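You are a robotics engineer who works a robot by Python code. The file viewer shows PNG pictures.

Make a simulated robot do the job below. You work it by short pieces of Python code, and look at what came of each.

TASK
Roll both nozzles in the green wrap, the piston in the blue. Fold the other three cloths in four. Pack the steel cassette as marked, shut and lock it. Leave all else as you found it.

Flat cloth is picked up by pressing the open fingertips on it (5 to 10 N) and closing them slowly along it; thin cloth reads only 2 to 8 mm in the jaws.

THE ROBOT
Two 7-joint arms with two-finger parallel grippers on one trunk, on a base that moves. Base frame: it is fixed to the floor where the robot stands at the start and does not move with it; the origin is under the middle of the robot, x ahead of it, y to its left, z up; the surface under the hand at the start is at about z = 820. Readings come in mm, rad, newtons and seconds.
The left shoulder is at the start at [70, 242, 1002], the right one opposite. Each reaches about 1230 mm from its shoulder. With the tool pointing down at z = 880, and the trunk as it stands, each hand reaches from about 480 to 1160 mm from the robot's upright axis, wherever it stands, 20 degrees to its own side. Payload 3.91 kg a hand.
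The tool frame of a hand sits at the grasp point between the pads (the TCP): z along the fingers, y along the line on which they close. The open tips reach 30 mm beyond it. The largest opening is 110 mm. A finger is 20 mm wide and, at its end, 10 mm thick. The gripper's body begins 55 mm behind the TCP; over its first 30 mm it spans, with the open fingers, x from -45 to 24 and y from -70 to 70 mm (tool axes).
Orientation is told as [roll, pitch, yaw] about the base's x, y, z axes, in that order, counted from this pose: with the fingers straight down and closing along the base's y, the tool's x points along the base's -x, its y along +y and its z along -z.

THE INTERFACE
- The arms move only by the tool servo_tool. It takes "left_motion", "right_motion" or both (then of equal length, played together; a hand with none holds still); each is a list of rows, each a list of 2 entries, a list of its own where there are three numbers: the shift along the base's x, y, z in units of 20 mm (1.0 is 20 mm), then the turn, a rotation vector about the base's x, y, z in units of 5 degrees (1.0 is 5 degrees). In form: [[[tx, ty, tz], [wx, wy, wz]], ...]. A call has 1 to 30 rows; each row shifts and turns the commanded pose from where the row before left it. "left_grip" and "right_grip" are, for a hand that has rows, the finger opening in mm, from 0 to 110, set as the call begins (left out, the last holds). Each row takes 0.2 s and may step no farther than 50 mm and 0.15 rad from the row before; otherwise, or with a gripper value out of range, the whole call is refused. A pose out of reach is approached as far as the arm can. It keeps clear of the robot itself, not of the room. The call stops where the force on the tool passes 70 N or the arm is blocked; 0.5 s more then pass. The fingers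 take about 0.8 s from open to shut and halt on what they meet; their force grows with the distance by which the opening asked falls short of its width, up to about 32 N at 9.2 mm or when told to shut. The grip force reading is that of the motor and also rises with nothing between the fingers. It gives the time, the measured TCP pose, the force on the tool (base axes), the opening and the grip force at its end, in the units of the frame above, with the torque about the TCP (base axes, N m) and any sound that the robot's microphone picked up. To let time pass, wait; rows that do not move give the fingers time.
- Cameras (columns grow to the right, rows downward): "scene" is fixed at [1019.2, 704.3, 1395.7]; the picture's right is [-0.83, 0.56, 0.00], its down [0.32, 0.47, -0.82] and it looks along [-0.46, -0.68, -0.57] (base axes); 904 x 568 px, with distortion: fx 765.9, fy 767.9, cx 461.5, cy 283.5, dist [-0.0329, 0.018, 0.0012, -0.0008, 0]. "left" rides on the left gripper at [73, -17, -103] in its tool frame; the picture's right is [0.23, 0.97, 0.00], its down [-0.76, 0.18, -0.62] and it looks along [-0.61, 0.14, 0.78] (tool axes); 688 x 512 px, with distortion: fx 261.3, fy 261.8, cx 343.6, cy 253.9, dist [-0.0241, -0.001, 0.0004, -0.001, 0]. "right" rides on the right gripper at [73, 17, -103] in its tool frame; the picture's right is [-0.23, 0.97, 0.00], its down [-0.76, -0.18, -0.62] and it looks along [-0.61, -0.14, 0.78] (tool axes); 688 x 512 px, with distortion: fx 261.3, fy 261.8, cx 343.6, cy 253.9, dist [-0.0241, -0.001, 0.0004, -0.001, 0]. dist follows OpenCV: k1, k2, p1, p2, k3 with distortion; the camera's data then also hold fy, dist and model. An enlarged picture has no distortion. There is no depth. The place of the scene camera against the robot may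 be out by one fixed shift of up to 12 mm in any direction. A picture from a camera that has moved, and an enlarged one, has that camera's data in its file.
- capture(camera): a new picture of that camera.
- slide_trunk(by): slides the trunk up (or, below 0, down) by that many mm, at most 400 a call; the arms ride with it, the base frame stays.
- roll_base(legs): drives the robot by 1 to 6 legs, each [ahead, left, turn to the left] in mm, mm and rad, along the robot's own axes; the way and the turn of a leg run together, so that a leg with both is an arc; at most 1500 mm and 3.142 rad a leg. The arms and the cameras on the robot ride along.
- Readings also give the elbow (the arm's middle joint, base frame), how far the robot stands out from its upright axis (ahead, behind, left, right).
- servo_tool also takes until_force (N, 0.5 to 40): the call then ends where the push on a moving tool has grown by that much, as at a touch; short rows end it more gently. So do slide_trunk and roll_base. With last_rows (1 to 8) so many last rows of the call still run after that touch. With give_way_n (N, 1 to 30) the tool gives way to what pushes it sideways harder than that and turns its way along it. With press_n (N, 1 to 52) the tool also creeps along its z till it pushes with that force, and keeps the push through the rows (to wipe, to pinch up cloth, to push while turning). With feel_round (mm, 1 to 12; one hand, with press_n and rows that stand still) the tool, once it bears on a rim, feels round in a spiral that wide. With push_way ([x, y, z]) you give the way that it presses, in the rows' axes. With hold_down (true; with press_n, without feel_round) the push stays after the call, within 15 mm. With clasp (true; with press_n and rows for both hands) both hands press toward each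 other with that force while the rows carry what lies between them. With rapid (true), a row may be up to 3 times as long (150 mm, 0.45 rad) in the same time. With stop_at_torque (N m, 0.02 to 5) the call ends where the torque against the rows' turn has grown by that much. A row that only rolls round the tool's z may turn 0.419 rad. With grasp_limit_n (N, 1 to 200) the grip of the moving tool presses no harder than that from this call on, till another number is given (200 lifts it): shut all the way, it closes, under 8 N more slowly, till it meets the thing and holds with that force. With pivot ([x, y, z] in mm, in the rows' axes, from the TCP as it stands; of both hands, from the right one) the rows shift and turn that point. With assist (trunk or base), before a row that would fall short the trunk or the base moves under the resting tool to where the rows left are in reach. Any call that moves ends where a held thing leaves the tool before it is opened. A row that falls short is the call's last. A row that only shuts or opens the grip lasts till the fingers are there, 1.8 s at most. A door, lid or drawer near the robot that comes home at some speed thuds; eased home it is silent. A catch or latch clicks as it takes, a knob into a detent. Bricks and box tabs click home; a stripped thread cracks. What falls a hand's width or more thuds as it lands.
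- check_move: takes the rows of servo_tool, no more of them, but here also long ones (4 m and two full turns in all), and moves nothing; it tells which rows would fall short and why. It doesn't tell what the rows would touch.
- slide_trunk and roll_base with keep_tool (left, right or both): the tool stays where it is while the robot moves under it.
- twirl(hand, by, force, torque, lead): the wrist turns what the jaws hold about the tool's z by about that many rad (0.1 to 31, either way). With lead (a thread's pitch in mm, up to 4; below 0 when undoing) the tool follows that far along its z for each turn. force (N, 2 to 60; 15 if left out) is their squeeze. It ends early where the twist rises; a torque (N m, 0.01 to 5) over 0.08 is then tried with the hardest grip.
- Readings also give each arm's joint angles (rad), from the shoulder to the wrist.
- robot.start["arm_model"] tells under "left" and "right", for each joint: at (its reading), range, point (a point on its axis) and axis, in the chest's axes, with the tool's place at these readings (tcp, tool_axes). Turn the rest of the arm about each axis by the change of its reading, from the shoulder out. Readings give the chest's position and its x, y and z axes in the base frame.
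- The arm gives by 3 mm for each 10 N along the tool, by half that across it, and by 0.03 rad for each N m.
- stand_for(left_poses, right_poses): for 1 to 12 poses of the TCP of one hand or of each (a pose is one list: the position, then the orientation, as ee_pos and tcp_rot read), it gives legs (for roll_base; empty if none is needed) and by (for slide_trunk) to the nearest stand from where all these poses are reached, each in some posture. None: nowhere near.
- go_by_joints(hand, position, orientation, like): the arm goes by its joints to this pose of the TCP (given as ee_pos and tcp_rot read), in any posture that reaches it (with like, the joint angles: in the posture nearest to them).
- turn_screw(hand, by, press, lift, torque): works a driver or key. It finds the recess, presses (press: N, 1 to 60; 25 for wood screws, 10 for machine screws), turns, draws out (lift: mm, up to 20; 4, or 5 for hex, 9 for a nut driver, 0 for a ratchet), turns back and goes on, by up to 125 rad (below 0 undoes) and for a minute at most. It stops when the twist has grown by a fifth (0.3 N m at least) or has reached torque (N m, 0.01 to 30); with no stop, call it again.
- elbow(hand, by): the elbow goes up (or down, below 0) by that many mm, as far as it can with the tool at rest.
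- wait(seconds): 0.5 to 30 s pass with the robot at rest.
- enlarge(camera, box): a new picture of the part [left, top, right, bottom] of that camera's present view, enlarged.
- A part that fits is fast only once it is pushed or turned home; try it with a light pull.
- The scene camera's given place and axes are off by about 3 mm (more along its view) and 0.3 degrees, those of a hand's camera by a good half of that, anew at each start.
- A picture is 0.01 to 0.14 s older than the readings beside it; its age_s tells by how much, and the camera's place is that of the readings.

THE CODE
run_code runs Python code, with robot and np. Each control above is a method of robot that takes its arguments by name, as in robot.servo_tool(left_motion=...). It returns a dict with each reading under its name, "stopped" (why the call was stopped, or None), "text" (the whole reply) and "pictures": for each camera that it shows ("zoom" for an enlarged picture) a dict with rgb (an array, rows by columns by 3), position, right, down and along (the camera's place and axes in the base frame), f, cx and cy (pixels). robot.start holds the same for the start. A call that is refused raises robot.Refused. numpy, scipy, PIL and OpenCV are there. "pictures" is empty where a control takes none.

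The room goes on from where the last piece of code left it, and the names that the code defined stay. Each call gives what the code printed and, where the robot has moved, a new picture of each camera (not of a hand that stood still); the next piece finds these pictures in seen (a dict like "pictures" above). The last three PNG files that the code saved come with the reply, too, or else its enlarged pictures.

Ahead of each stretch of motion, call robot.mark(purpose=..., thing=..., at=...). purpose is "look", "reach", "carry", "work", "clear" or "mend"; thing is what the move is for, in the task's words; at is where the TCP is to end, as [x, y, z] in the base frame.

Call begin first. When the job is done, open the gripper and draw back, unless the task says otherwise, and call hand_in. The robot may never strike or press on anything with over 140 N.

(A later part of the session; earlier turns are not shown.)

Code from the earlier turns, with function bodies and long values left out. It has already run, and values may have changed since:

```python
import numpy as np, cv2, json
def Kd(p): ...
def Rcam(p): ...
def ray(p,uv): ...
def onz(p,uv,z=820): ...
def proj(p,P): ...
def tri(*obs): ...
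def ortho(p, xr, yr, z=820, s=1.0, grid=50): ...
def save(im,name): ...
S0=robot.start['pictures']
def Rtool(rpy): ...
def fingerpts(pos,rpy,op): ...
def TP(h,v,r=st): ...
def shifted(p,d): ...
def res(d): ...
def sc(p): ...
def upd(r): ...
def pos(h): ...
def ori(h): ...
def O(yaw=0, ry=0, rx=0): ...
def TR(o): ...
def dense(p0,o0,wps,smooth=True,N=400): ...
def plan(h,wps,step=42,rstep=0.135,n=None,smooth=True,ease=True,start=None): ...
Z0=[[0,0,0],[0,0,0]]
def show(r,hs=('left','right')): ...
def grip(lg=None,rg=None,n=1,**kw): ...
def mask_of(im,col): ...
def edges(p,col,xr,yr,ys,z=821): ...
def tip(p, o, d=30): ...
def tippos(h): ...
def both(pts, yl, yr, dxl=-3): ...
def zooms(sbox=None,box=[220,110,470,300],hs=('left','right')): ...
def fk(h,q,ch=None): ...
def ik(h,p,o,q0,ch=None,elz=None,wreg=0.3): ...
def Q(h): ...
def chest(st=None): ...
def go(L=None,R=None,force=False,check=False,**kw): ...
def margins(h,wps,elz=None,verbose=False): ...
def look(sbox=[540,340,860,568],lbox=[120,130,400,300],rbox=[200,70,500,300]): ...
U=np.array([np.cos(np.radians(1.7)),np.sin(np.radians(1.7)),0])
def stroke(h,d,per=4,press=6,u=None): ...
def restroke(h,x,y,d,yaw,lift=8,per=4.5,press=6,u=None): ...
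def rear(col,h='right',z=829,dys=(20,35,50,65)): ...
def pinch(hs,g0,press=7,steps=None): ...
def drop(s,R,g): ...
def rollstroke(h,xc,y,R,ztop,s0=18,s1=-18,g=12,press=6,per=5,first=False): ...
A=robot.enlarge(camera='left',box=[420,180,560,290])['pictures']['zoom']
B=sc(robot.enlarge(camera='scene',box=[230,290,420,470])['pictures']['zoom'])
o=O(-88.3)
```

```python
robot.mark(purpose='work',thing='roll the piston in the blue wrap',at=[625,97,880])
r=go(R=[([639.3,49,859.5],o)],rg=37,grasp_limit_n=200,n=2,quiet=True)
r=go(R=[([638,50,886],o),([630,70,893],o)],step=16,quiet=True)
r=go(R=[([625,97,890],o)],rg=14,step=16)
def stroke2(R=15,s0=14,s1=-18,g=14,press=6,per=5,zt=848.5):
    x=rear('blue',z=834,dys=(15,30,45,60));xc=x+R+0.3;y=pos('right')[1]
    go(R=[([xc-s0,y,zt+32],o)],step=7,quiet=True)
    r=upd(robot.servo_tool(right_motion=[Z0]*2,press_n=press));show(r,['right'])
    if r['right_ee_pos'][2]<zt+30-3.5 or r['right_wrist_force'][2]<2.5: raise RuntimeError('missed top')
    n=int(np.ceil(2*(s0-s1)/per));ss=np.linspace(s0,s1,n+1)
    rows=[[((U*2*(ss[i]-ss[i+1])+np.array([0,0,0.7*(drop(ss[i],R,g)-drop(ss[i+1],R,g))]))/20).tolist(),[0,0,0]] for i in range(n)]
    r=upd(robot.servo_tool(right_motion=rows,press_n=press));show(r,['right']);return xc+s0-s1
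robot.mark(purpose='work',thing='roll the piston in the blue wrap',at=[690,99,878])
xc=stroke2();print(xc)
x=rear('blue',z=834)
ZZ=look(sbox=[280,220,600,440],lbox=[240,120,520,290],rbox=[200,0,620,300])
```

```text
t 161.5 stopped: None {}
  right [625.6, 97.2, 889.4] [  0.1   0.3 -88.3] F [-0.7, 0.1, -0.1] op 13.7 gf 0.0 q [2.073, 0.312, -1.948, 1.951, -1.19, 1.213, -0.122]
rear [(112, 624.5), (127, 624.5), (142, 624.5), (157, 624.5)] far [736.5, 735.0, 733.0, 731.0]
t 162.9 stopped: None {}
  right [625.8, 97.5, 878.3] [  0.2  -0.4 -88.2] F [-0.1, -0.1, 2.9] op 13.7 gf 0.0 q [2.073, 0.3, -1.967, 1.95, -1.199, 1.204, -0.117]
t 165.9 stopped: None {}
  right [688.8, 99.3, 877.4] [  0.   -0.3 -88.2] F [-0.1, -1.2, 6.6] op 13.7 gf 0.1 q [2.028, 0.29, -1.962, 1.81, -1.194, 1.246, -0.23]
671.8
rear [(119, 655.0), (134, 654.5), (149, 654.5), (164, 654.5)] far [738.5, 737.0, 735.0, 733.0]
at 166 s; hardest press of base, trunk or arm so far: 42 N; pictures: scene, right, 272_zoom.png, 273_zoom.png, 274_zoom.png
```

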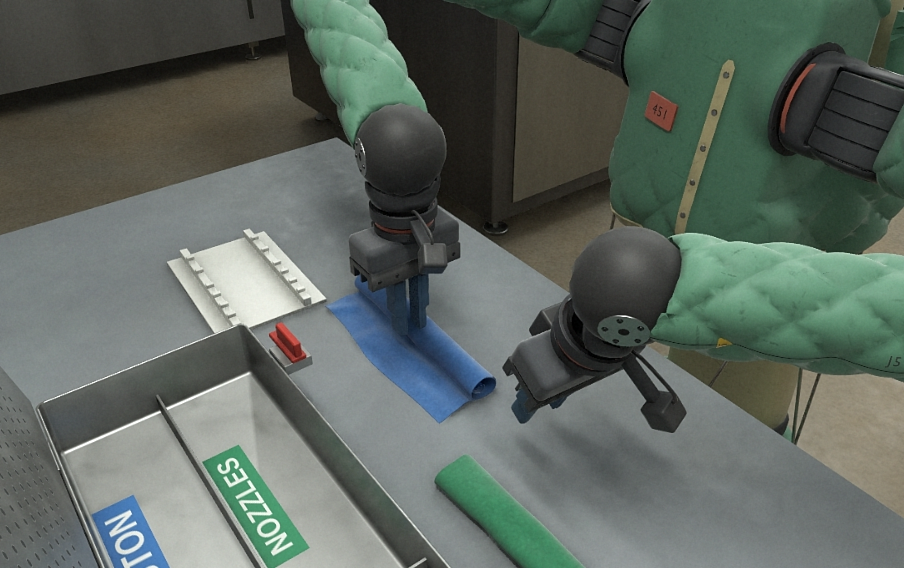

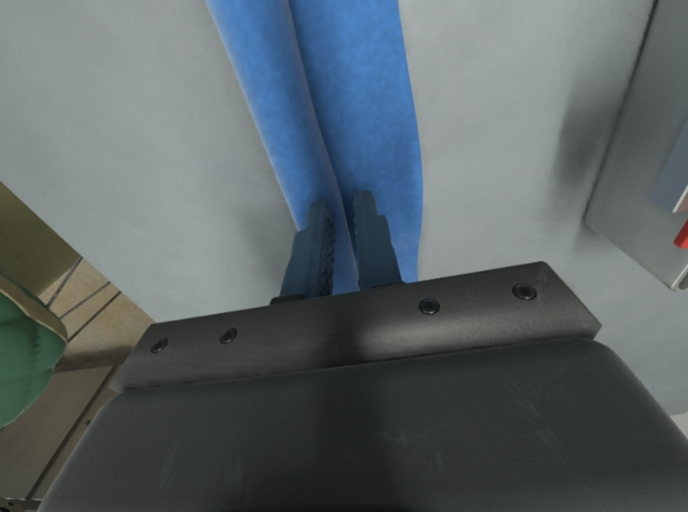

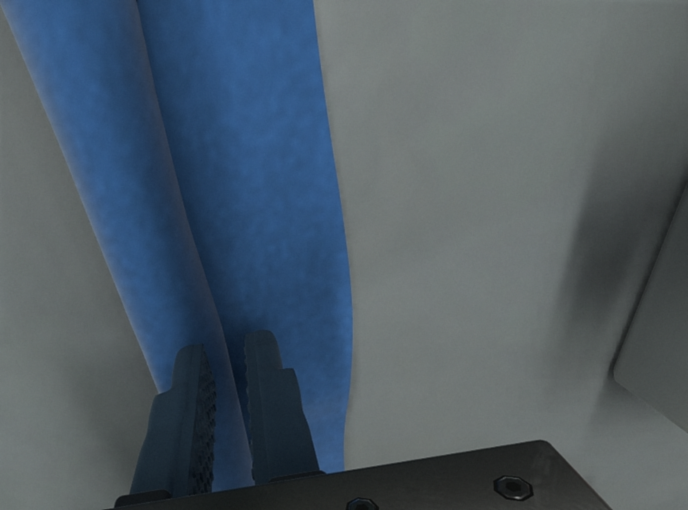

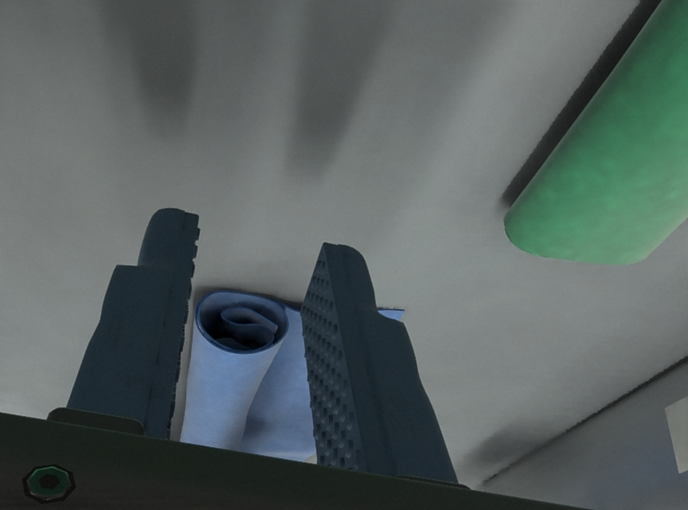

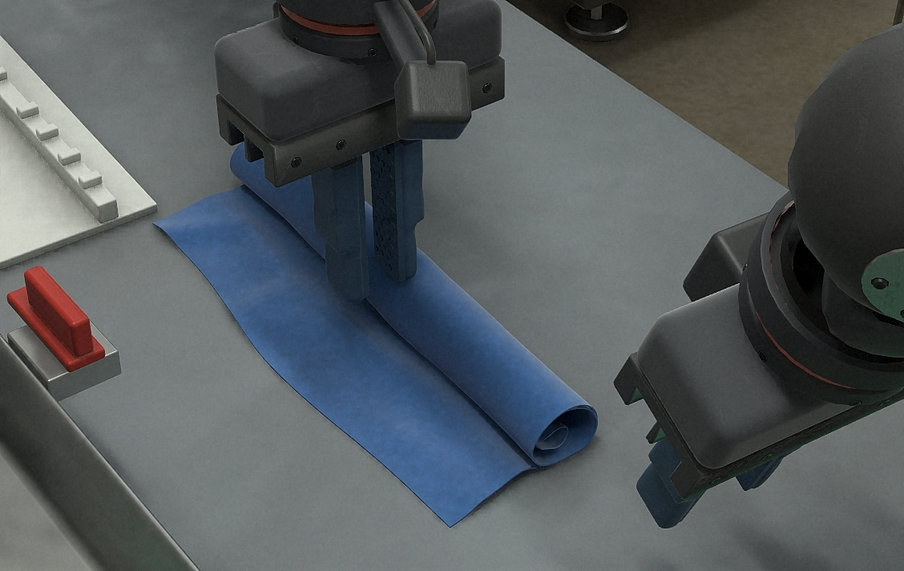

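```python
def back(x,zt=848.5):
    p=pos('right');go(R=[([p[0]-1,p[1],zt+40],o),([x+4,p[1],zt+43],o),([x,p[1],zt+40],o)],step=15,quiet=True)
robot.mark(purpose='work',thing='roll the piston in the blue wrap',at=[720,100,878])
back(657);xc=stroke2();print(xc)
robot.mark(purpose='work',thing='roll the piston in the blue wrap',at=[745,101,878])
back(xc-15)
x=rear('blue',z=834,dys=(15,30,45,60));need=729-(x+15.3);print(need)
assert 5<need<36
xc=stroke2(s0=14,s1=14-need)
x=rear('blue',z=834)
ZZ=look(sbox=[280,220,600,440],lbox=[240,120,520,290],rbox=[200,0,620,300])
```

```text
rear [(113, 649.0), (128, 648.5), (143, 648.0), (158, 647.5)] far [739.5, 737.5, 736.0, 734.0]
t 168.9 stopped: None {}
  right [650.3, 98.8, 877.7] [ -0.1   0.3 -88.6] F [0.1, 0.5, 4.1] op 13.7 gf 0.0 q [2.04, 0.307, -1.95, 1.897, -1.204, 1.225, -0.152]
t 172.0 stopped: None {}
  right [714.3, 99.9, 878.0] [ -0.4   0.2 -88.6] F [0.3, -0.2, 4.5] op 13.7 gf 0.1 q [1.997, 0.29, -1.943, 1.751, -1.197, 1.271, -0.267]
696.3
rear [(115, 682.0), (130, 681.5), (145, 680.5), (160, 680.0)] far [740.0, 738.5, 736.5, 734.5]
31.700000000000045
rear [(115, 682.0), (130, 681.5), (145, 681.0), (160, 680.0)] far [740.0, 738.5, 736.5, 734.5]
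t 174.8 stopped: None {}
  right [682.9, 99.9, 878.2] [  0.1  -0.1 -88.1] F [0.2, 1.3, 5.2] op 13.7 gf 0.1 q [2.011, 0.3, -1.937, 1.824, -1.215, 1.262, -0.211]
t 177.8 stopped: None {}
  right [747.1, 101.4, 878.8] [ -0.2  -0.1 -88.1] F [-0.2, -0.9, 6.7] op 13.7 gf 0.0 q [1.967, 0.276, -1.929, 1.669, -1.208, 1.306, -0.328]
rear [(121, 712.5), (136, 712.5), (151, 712.0), (166, 712.0)] far [737.0, 737.0, 736.0, 737.5]
at 178 s; hardest press of base, trunk or arm so far: 42 N; pictures: scene, right, 292_zoom.png, 293_zoom.png, 294_zoom.png
```

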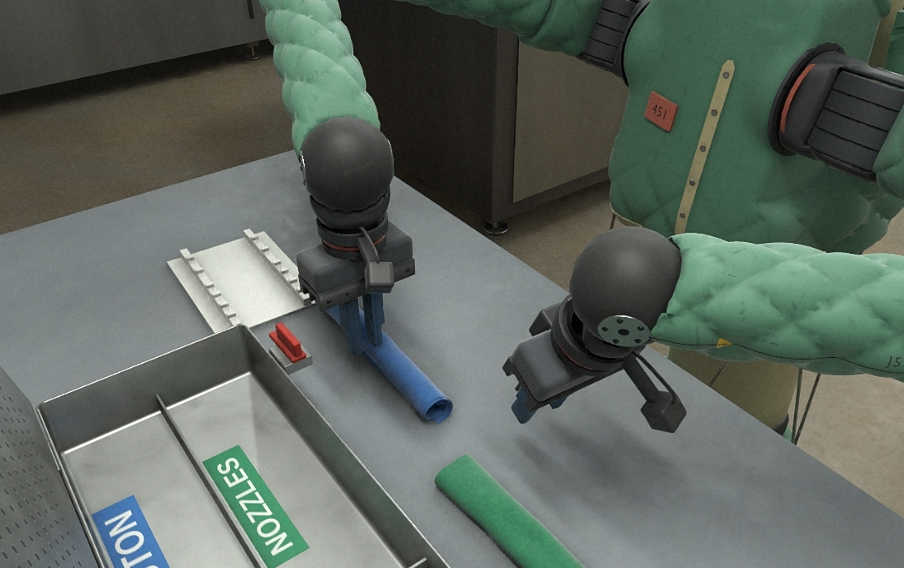

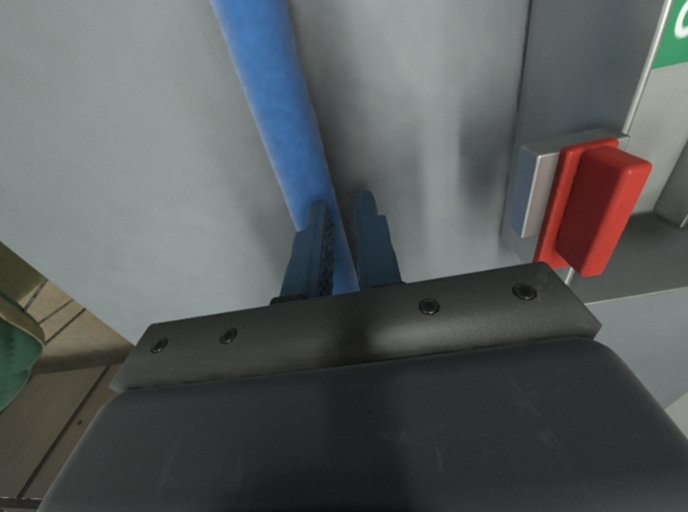

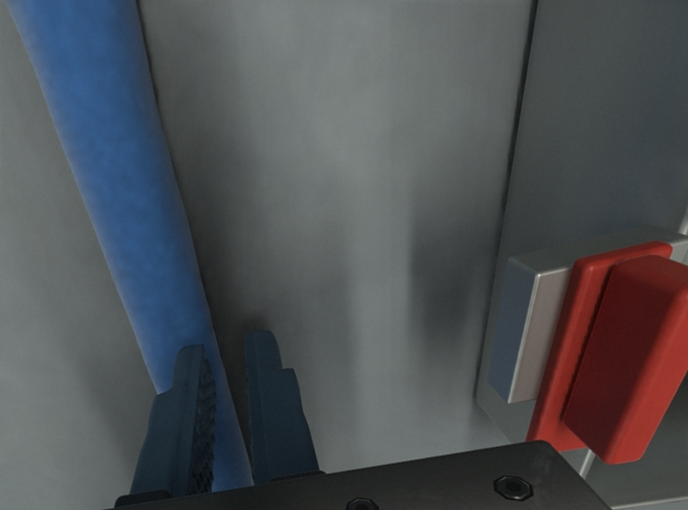

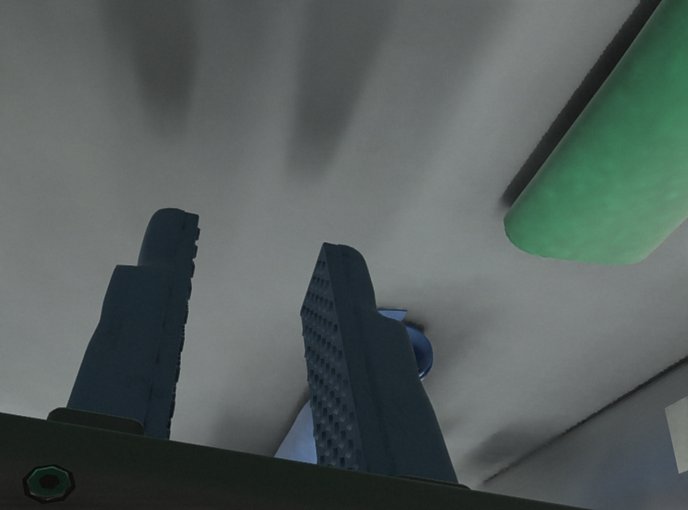

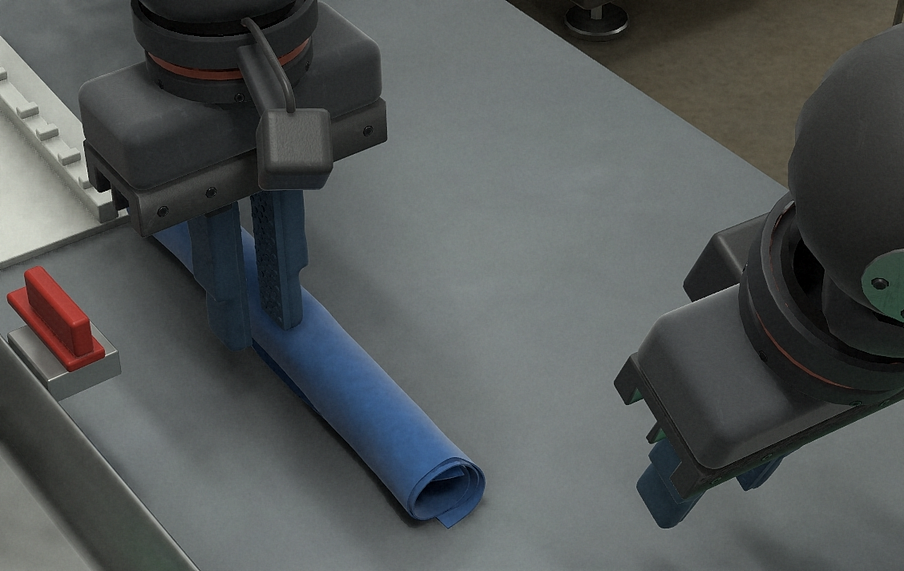

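```python
import os
fs=sorted(os.listdir('.'));print(len(fs),[f for f in fs if f[:3].isdigit() and 40<int(f[:3])<80])
```

```text
12 []
at 178 s; hardest press of base, trunk or arm so far: 42 N; pictures: none, as the robot has not moved
```

```python
def campose(h,p,rpy):
    R=Rtool(rpy);s=1 if h=='left' else -1
    q=dict(S0[h]);R0=Rtool(robot.start[h+'_tcp_rot']);M=R@R0.T
    q['position']=np.array(p)+M@(np.array(S0[h]['position'])-np.array(robot.start[h+'_ee_pos']))
    for k in('right','down','along'): q[k]=M@np.array(S0[h][k])
    return q
c=campose('right',[549.3,329.4,879.2],[0.278,-0.005,1.599])
for u in [(628,290),(650,285),(600,328),(688,255),(600,310)]: print(u,onz(c,u,0).round())
c=campose('right',[548.9,329.3,879.1],[0.267,0.093,1.262])
for u in [(597,308),(688,272),(600,330)]: print(u,onz(c,u,0).round())
print([onz(S0['left'],u,820).round() for u in[(543,93),(688,138),(590,309),(433,292),(610,310),(688,250),(688,325),(587,327),(688,352),(579,410),(688,82),(405,0)]])
```

```text
(628, 290) [-2153.  2559.     0.]
(650, 285) [-2502.  2660.     0.]
(600, 328) [-2107.  3148.     0.]
(688, 255) [-2826.  2400.     0.]
(600, 310) [-1891.  2717.     0.]
(597, 308) [-638. 2602.    0.]
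(688, 272) [-1535.  2964.     0.]
(600, 330) [-672. 2972.    0.]
[array([475., 629., 820.]), array([469., 816., 820.]), array([732., 934., 820.]), array([755., 644., 820.]), array([726., 973., 820.]), array([588., 978., 820.]), array([ 729., 1174.,  820.]), array([777., 971., 820.]), array([ 804., 1281.,  820.]), array([1110., 1271.,  820.]), array([428., 764., 820.]), array([446., 476., 820.])]
at 178 s; hardest press of base, trunk or arm so far: 42 N; pictures: none, as the robot has not moved
```

```python
robot.mark(purpose='clear',thing='blue roll',at=[570,-130,1060])
p=pos('right')
r=go(R=[([p[0]-1,p[1],905],o),([690,40,980],o),([640,-130,1060],o)],L=[([655,300,940],O(-91,0,-18)),([640,130,1060],o)],lg=28,rg=28)
ZS=robot.enlarge(camera='scene',box=[280,260,600,568])
```

```text
t 181.1 stopped: None {}
  left [639.3, 129.9, 1061.1] [ -0.1  -0.2 -88.6] F [-0.2, 0.7, 0.1] op 27.7 gf 0.1 q [2.196, 0.749, -1.808, 2.002, 2.056, -1.564, -0.347]
  right [639.4, -131.0, 1057.4] [  0.5   0.  -88.1] F [-0.1, -0.2, 0.1] op 27.7 gf 0.0 q [2.232, 0.742, -1.859, 2.009, -1.08, 1.531, -0.417]
at 181 s; hardest press of base, trunk or arm so far: 42 N; pictures: scene, right, left, 298_zoom.png
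```

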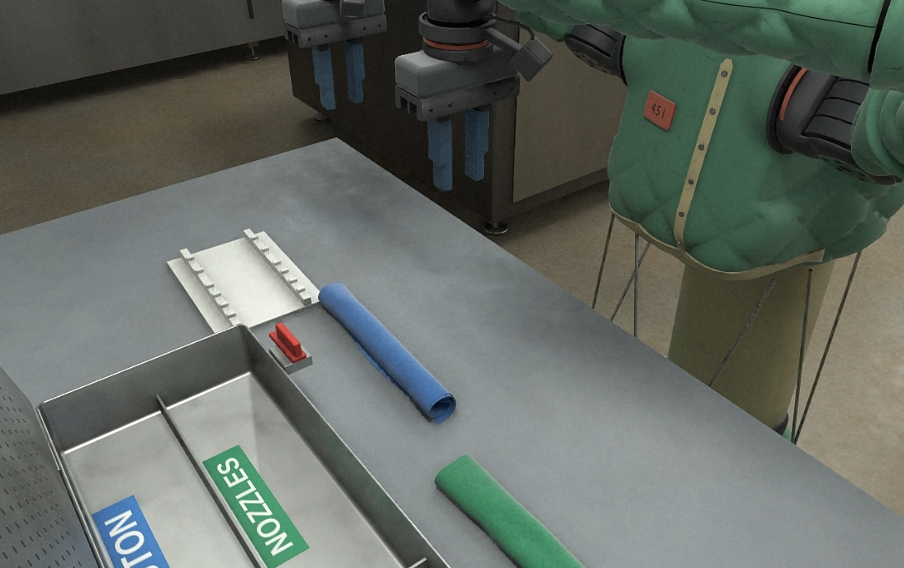

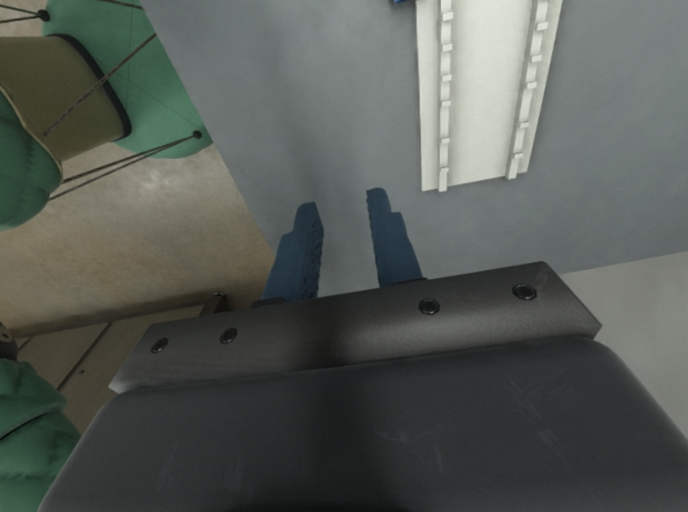

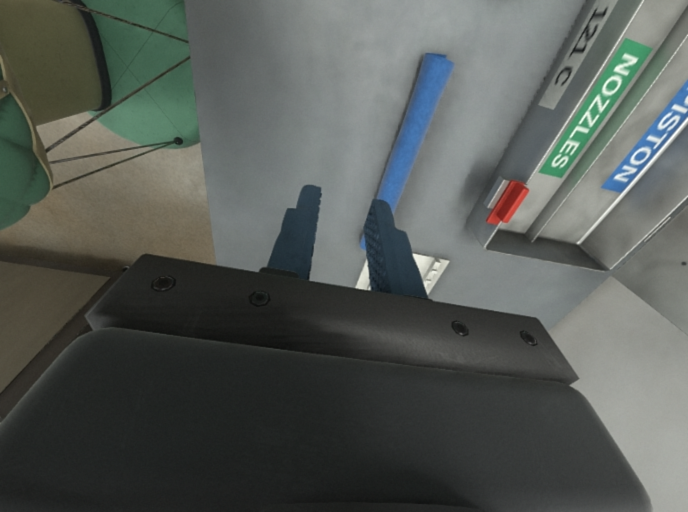

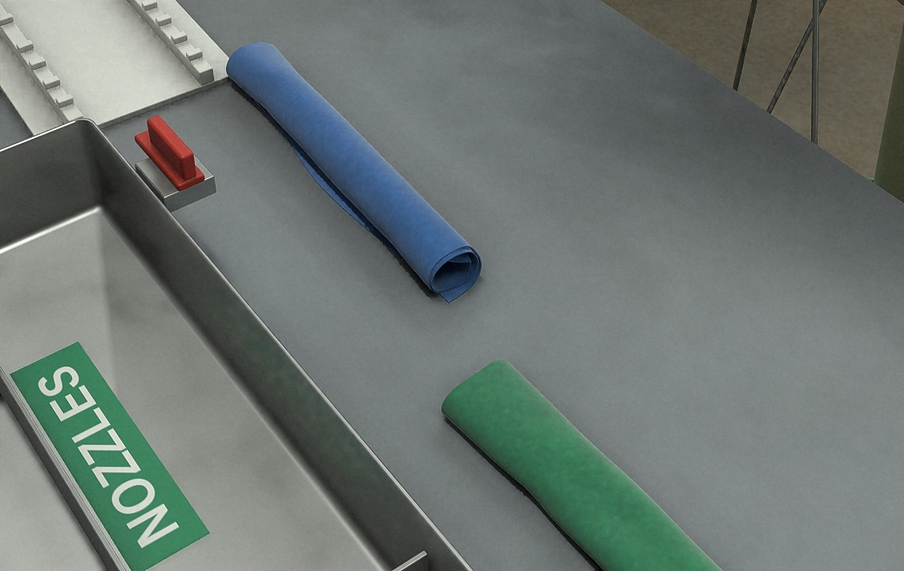

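```python
robot.mark(purpose='reach',thing='yellow cloth',at=[590,1240,1060])
r=upd(robot.roll_base(legs=[[-50,1110,0]]));print(r['text'])
PL=robot.capture(camera='left')['pictures']['left'];PR=robot.capture(camera='right')['pictures']['right']
save(ortho(PL,(350,1150),(850,1400),s=1.3),'o1.png');save(ortho(PR,(350,1150),(600,1150),s=1.3),'o2.png')
```

```text
time_s: 187.4
left_ee_pos: [574.8, 1264.2, 1061.0]
left_tcp_rot: [-0.002, -0.004, -1.527]
left_wrist_force: [0.2, 0.5, -0.3]
left_wrist_torque: [-0.06, 0.03, 0.01]
left_opening: 27.7
left_finger_force: 0.0
left_joint angles: [2.196, 0.747, -1.808, 2.002, 2.056, -1.564, -0.346]
left_elbow: [344.0, 1714.0, 1241.0]
right_ee_pos: [579.9, 1003.7, 1057.4]
right_tcp_rot: [0.009, 0.0, -1.518]
right_wrist_force: [-0.1, -0.1, 0.1]
right_wrist_torque: [0.01, -0.02, 0.0]
right_opening: 27.7
right_finger_force: 0.1
right_joint angles: [2.232, 0.742, -1.859, 2.009, -1.08, 1.531, -0.417]
right_elbow: [359.0, 548.0, 1253.0]
trunk travel left (down, up): [-447.0, 493.0]
robot x, y, heading: [-61.4, 1120.1, 0.019]
stands out: [700.0, 270.0, 670.0, 670.0]
chest position: [-53.0, 1122.4, 1000.9]
chest axes: [[0.9998, 0.0192, -0.0088], [-0.0192, 0.9998, 0.0003], [0.0088, -0.0001, 1.0]]
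hardest press of base, trunk or arm so far: 42 N
stops so far: 1
at 187 s; hardest press of base, trunk or arm so far: 42 N; pictures: scene, right, left, o1.png, o2.png
```

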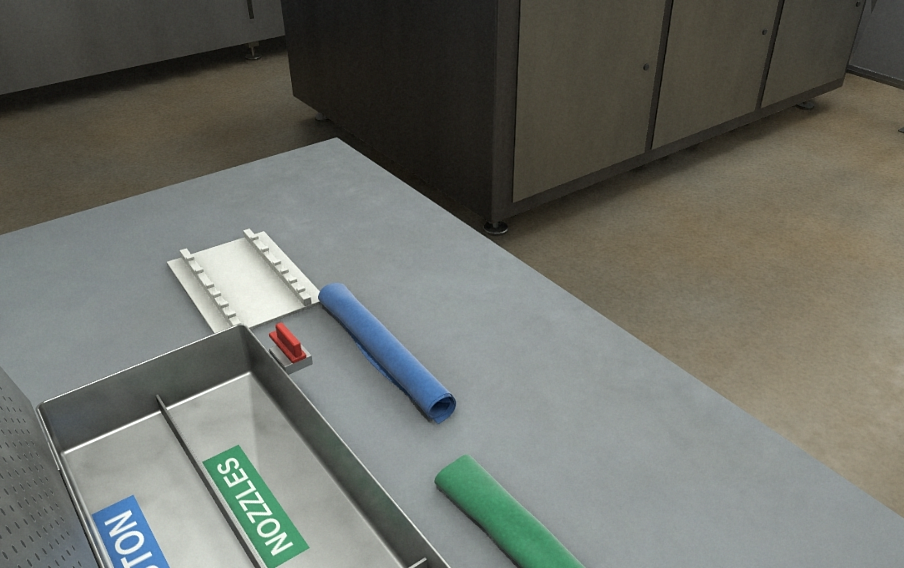

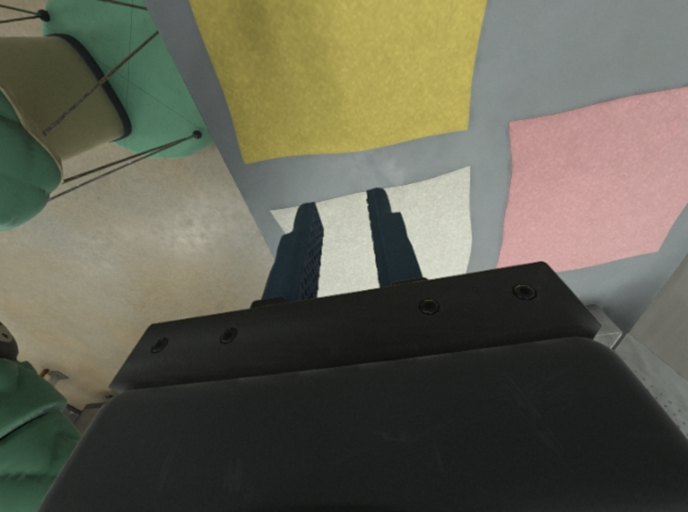

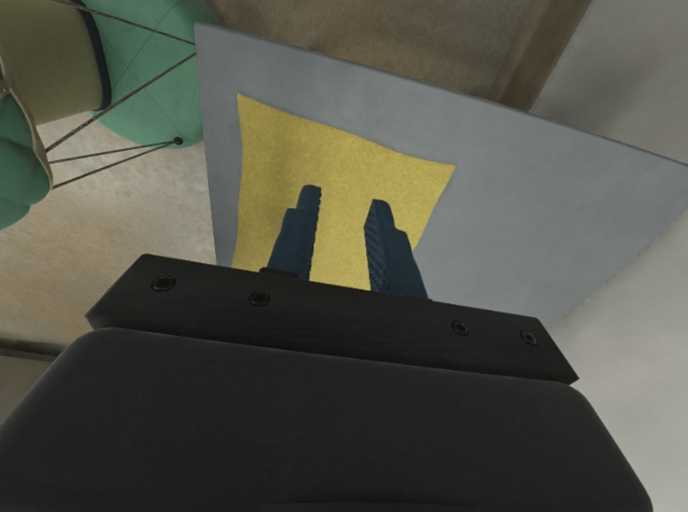

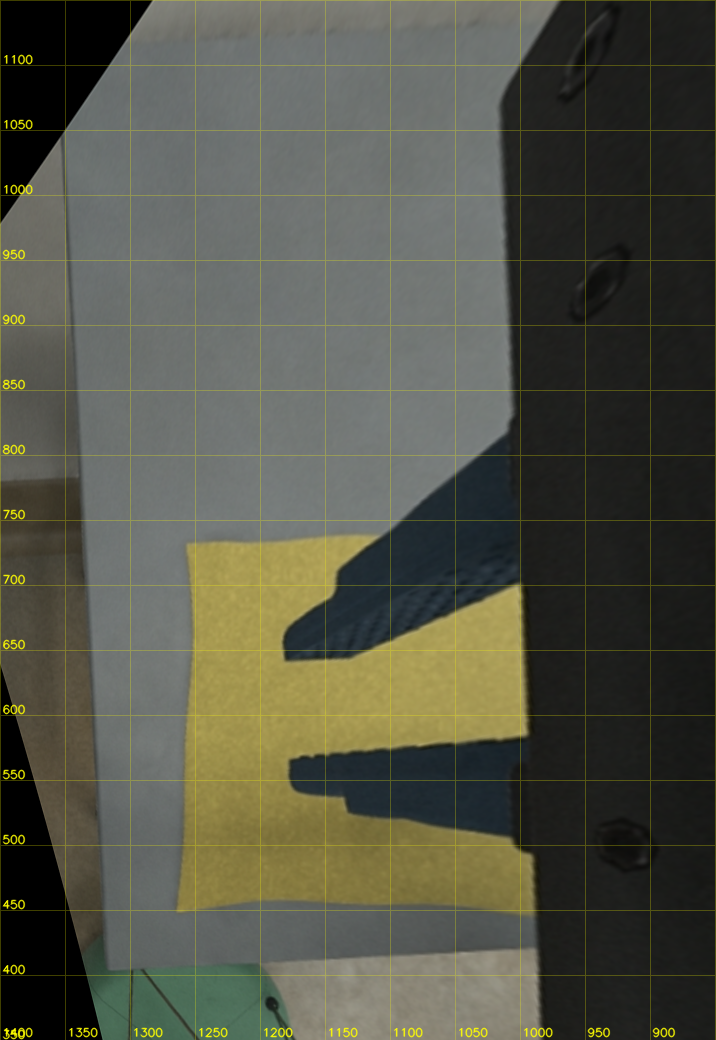

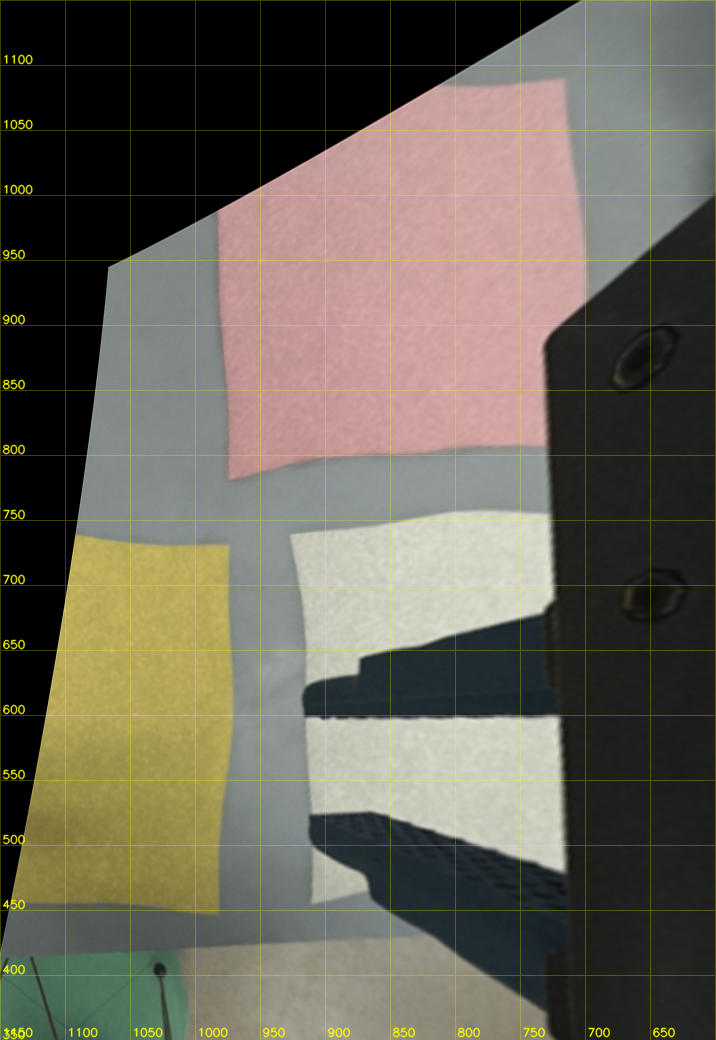

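```python
print(edges(PR,'yellow',(400,800),(950,1150),[990,1014,1040]),edges(PL,'yellow',(400,800),(1100,1300),[1210,1232,1250]))
YC=-91;oc=O(YC)
robot.mark(purpose='reach',thing='near edge of the yellow cloth',at=[469,1014,854])
Lp=[([485,1236,900],oc),([473,1232,866],oc)];Rp=[([481,1013,900],oc),([468.5,1014,866],oc)]
go(L=Lp,R=Rp,check=True)
r=go(L=Lp,R=Rp,lg=30,rg=30)
PL=robot.capture(camera='left')['pictures']['left'];PR=robot.capture(camera='right')['pictures']['right']
print(edges(PR,'yellow',(400,800),(950,1150),[1035,1050,1065]),edges(PL,'yellow',(400,800),(1100,1300),[1250,1255]))
```

```text
[(990, np.float64(447.5), np.float64(730.5)), (1014, np.float64(451.0), np.float64(730.0)), (1040, np.float64(454.5), np.float64(731.0))] [(1210, np.float64(457.5), np.float64(731.5)), (1232, np.float64(454.0), np.float64(733.0)), (1250, np.float64(451.0), np.float64(731.5))]
CHECK every row is in reach {'left': ((0.19, 4), 0.0, 1121), 'right': ((0.16, 4), 0.0, 1121)}
t 189.8 stopped: None {}
  left [473.9, 1232.4, 865.5] [  0.    0.  -90.7] F [0.1, 0.5, -0.1] op 30.7 gf 0.1 q [2.033, 0.738, -1.936, 2.321, 1.787, -1.314, -0.108]
  right [468.7, 1015.1, 866.5] [  0.1  -0.1 -91.1] F [-0.6, -0.2, 0.2] op 30.7 gf 0.0 q [2.094, 0.763, -1.998, 2.351, -1.344, 1.281, -0.056]
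[(1035, np.float64(454.0), np.float64(654.0)), (1050, np.float64(455.5), np.float64(647.5)), (1065, np.float64(456.5), np.float64(641.0))] [(1250, np.float64(451.5), np.float64(730.5)), (1255, np.float64(450.5), np.float64(730.0))]
at 190 s; hardest press of base, trunk or arm so far: 42 N; pictures: scene, right, left
```

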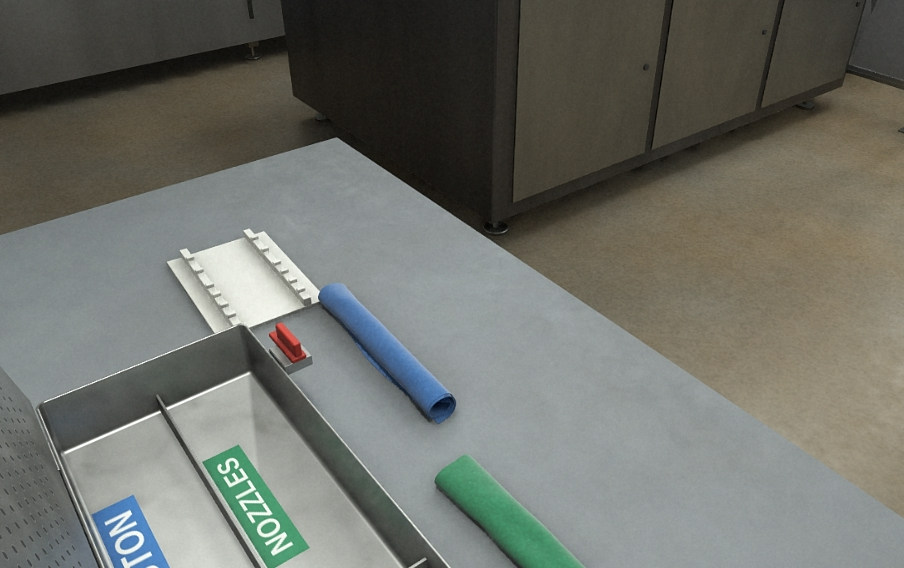

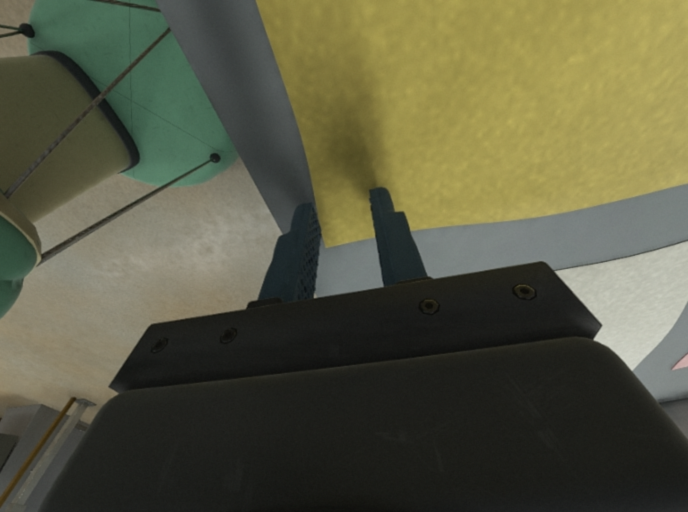

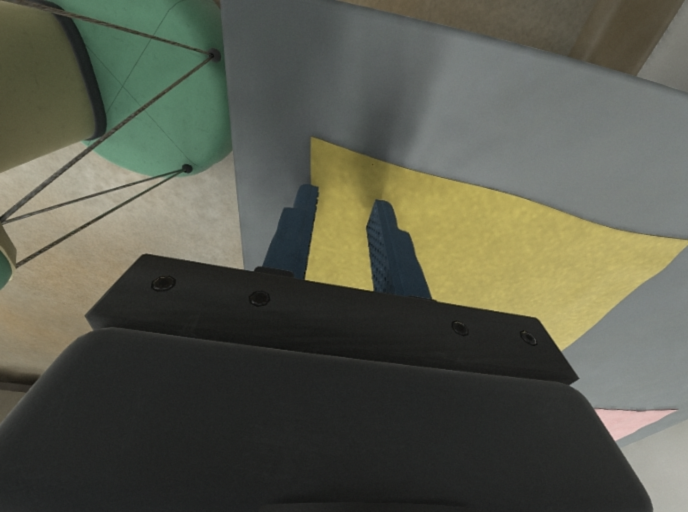

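```python
r=go(L=[([473.5,1232,854.5],oc)],R=[([470.5,1014,854.5],oc)],step=10,quiet=True)
robot.mark(purpose='work',thing='pinch the edge of the yellow cloth',at=[470,1014,852])
r=pinch(('left','right'),30,steps=[23,16,9])
ZZ=look(sbox=None,lbox=[220,100,470,300],rbox=[220,100,470,300])
```

```text
t 192.5 stopped: None {}
  left [473.2, 1231.7, 851.8] [  0.   -0.1 -91.2] F [-1.1, 0.6, 6.8] op 27.9 gf 0.5 q [2.009, 0.735, -1.943, 2.325, 1.758, -1.304, -0.106]
  right [470.7, 1014.0, 851.4] [ -0.3   0.2 -91.1] F [-1.7, -0.1, 7.4] op 29.4 gf 0.1 q [2.066, 0.764, -2.009, 2.347, -1.368, 1.269, -0.058]
t 199.5 stopped: None {}
  left [473.4, 1231.4, 851.9] [  0.1   0.  -91.3] F [0.3, -1.4, 6.5] op 2.5 gf 5.5 q [2.005, 0.735, -1.939, 2.325, 1.756, -1.307, -0.106]
  right [470.6, 1014.7, 851.5] [ -0.1   0.2 -90.9] F [-1.0, 2.7, 6.8] op 6.2 gf 17.2 q [2.065, 0.764, -2.005, 2.349, -1.374, 1.271, -0.058]
at 200 s; hardest press of base, trunk or arm so far: 42 N; pictures: scene, right, left, 317_zoom.png, 318_zoom.png
```

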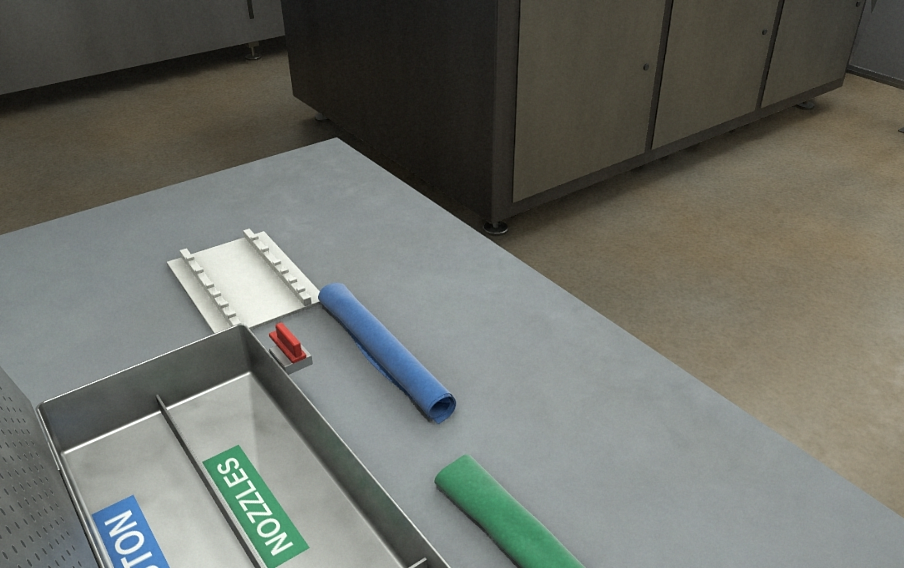

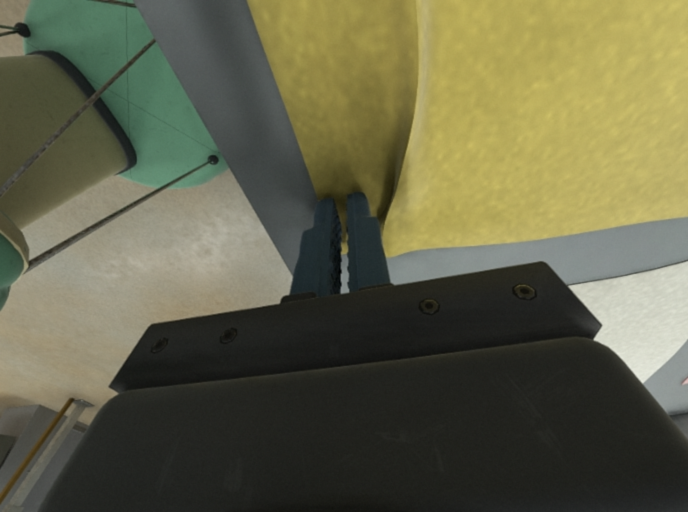

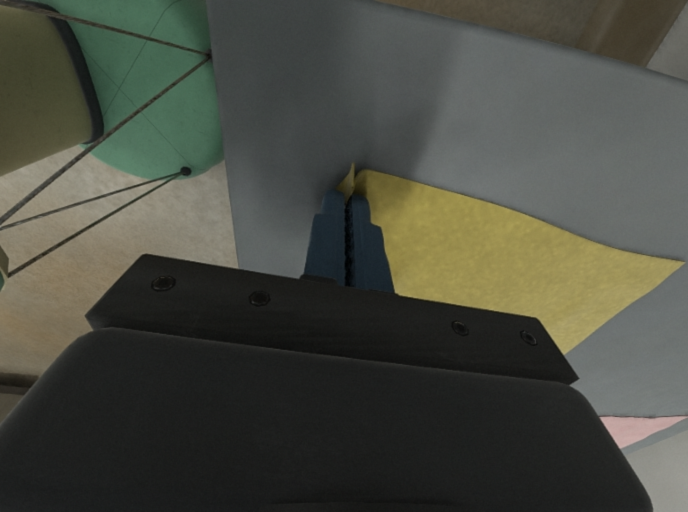

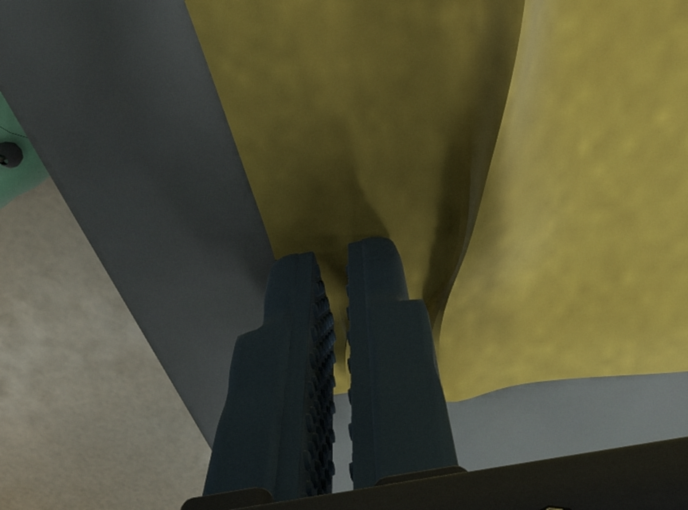

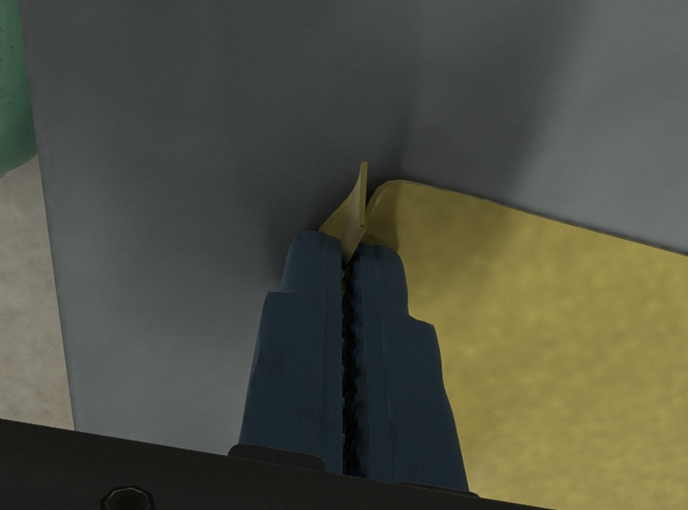

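```python
robot.mark(purpose='mend',thing='pinch the edge of the yellow cloth',at=[487,1014,852])
r=go(R=[([470.6,1014,857],oc)],step=6,quiet=True)
r=go(R=[([488,1014,857],oc),([488,1014,854.5],oc)],rg=44,step=9)
PR=robot.capture(camera='right')['pictures']['right'];print(edges(PR,'yellow',(400,800),(950,1150),[1030,1040,1050]))
r=pinch(('right',),44,steps=[37,30,23,16,9])
ZZ=look(sbox=None,lbox=[220,100,470,300],rbox=[220,100,470,300])
```

```text
t 201.5 stopped: None {}
  right [487.5, 1013.0, 854.0] [ -0.1   0.1 -90.9] F [-0.2, 0.0, -0.3] op 43.7 gf 0.0 q [2.058, 0.764, -1.998, 2.316, -1.367, 1.283, -0.089]
[(1030, np.float64(467.0), np.float64(661.5)), (1040, np.float64(467.5), np.float64(657.0)), (1050, np.float64(467.5), np.float64(652.5))]
t 202.5 stopped: None {}
  right [487.4, 1013.2, 851.2] [  0.3   0.1 -90.9] F [-0.4, 0.9, 7.7] op 43.7 gf 0.0 q [2.054, 0.764, -2.0, 2.318, -1.382, 1.279, -0.084]
t 207.2 stopped: None {}
  right [488.1, 1012.7, 851.4] [  0.1   0.  -91. ] F [-0.2, 0.7, 5.4] op 9.9 gf 31.8 q [2.051, 0.766, -1.997, 2.316, -1.379, 1.285, -0.084]
at 207 s; hardest press of base, trunk or arm so far: 42 N; pictures: scene, right, 332_zoom.png, 333_zoom.png
```

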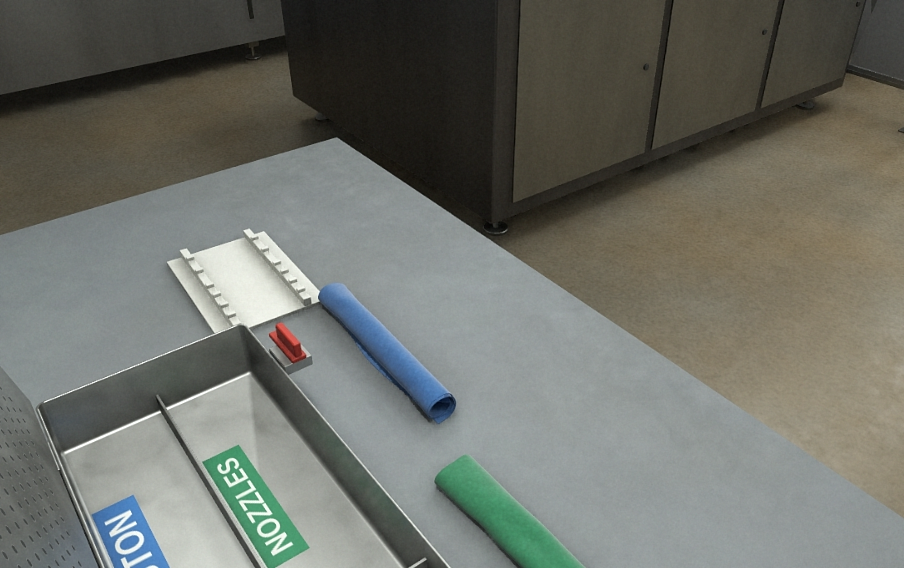

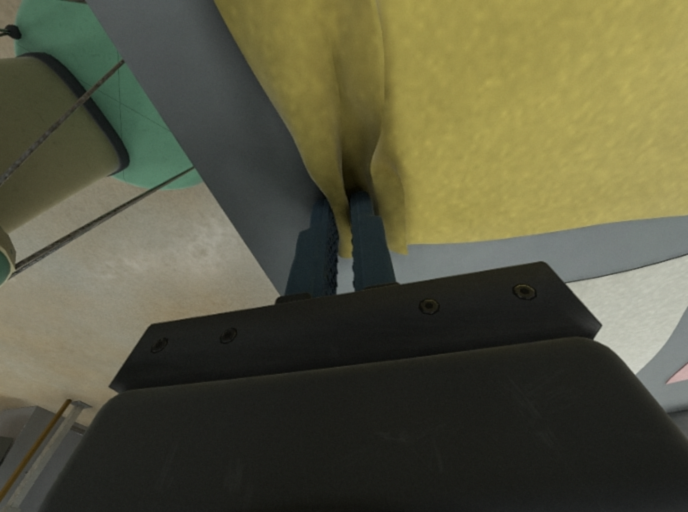

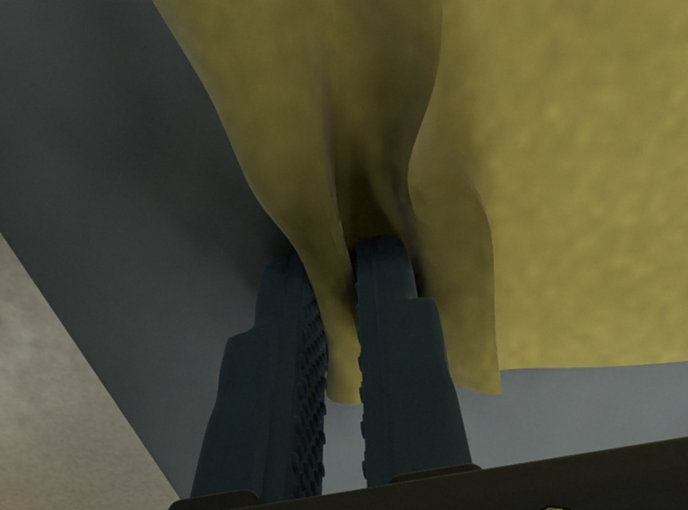

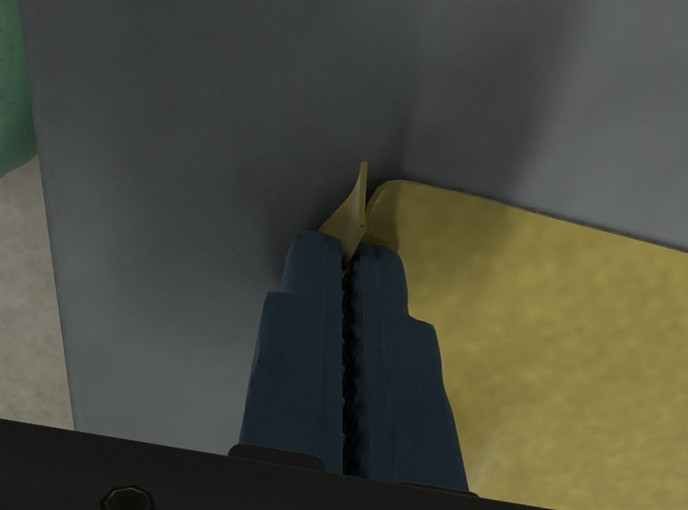

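```python
robot.mark(purpose='work',thing='fold the yellow cloth',at=[492,1013,885])
r=go(L=[([478,1231.5,885],oc)],R=[([490,1013,885],oc)],step=10)
ZZ=look(sbox=None,lbox=[220,100,470,300],rbox=[220,100,470,300])
```

```text
t 209.2 stopped: None {}
  left [477.4, 1232.0, 882.1] [  0.    0.1 -91.1] F [-0.4, 0.0, -0.1] op 2.4 gf 5.7 q [2.035, 0.744, -1.901, 2.309, 1.812, -1.346, -0.124]
  right [489.0, 1013.0, 882.2] [ -0.1   0.  -91. ] F [-0.6, 0.1, -0.5] op 9.9 gf 32.3 q [2.079, 0.775, -1.958, 2.306, -1.318, 1.323, -0.103]
at 209 s; hardest press of base, trunk or arm so far: 42 N; pictures: scene, right, left, 337_zoom.png, 338_zoom.png
```

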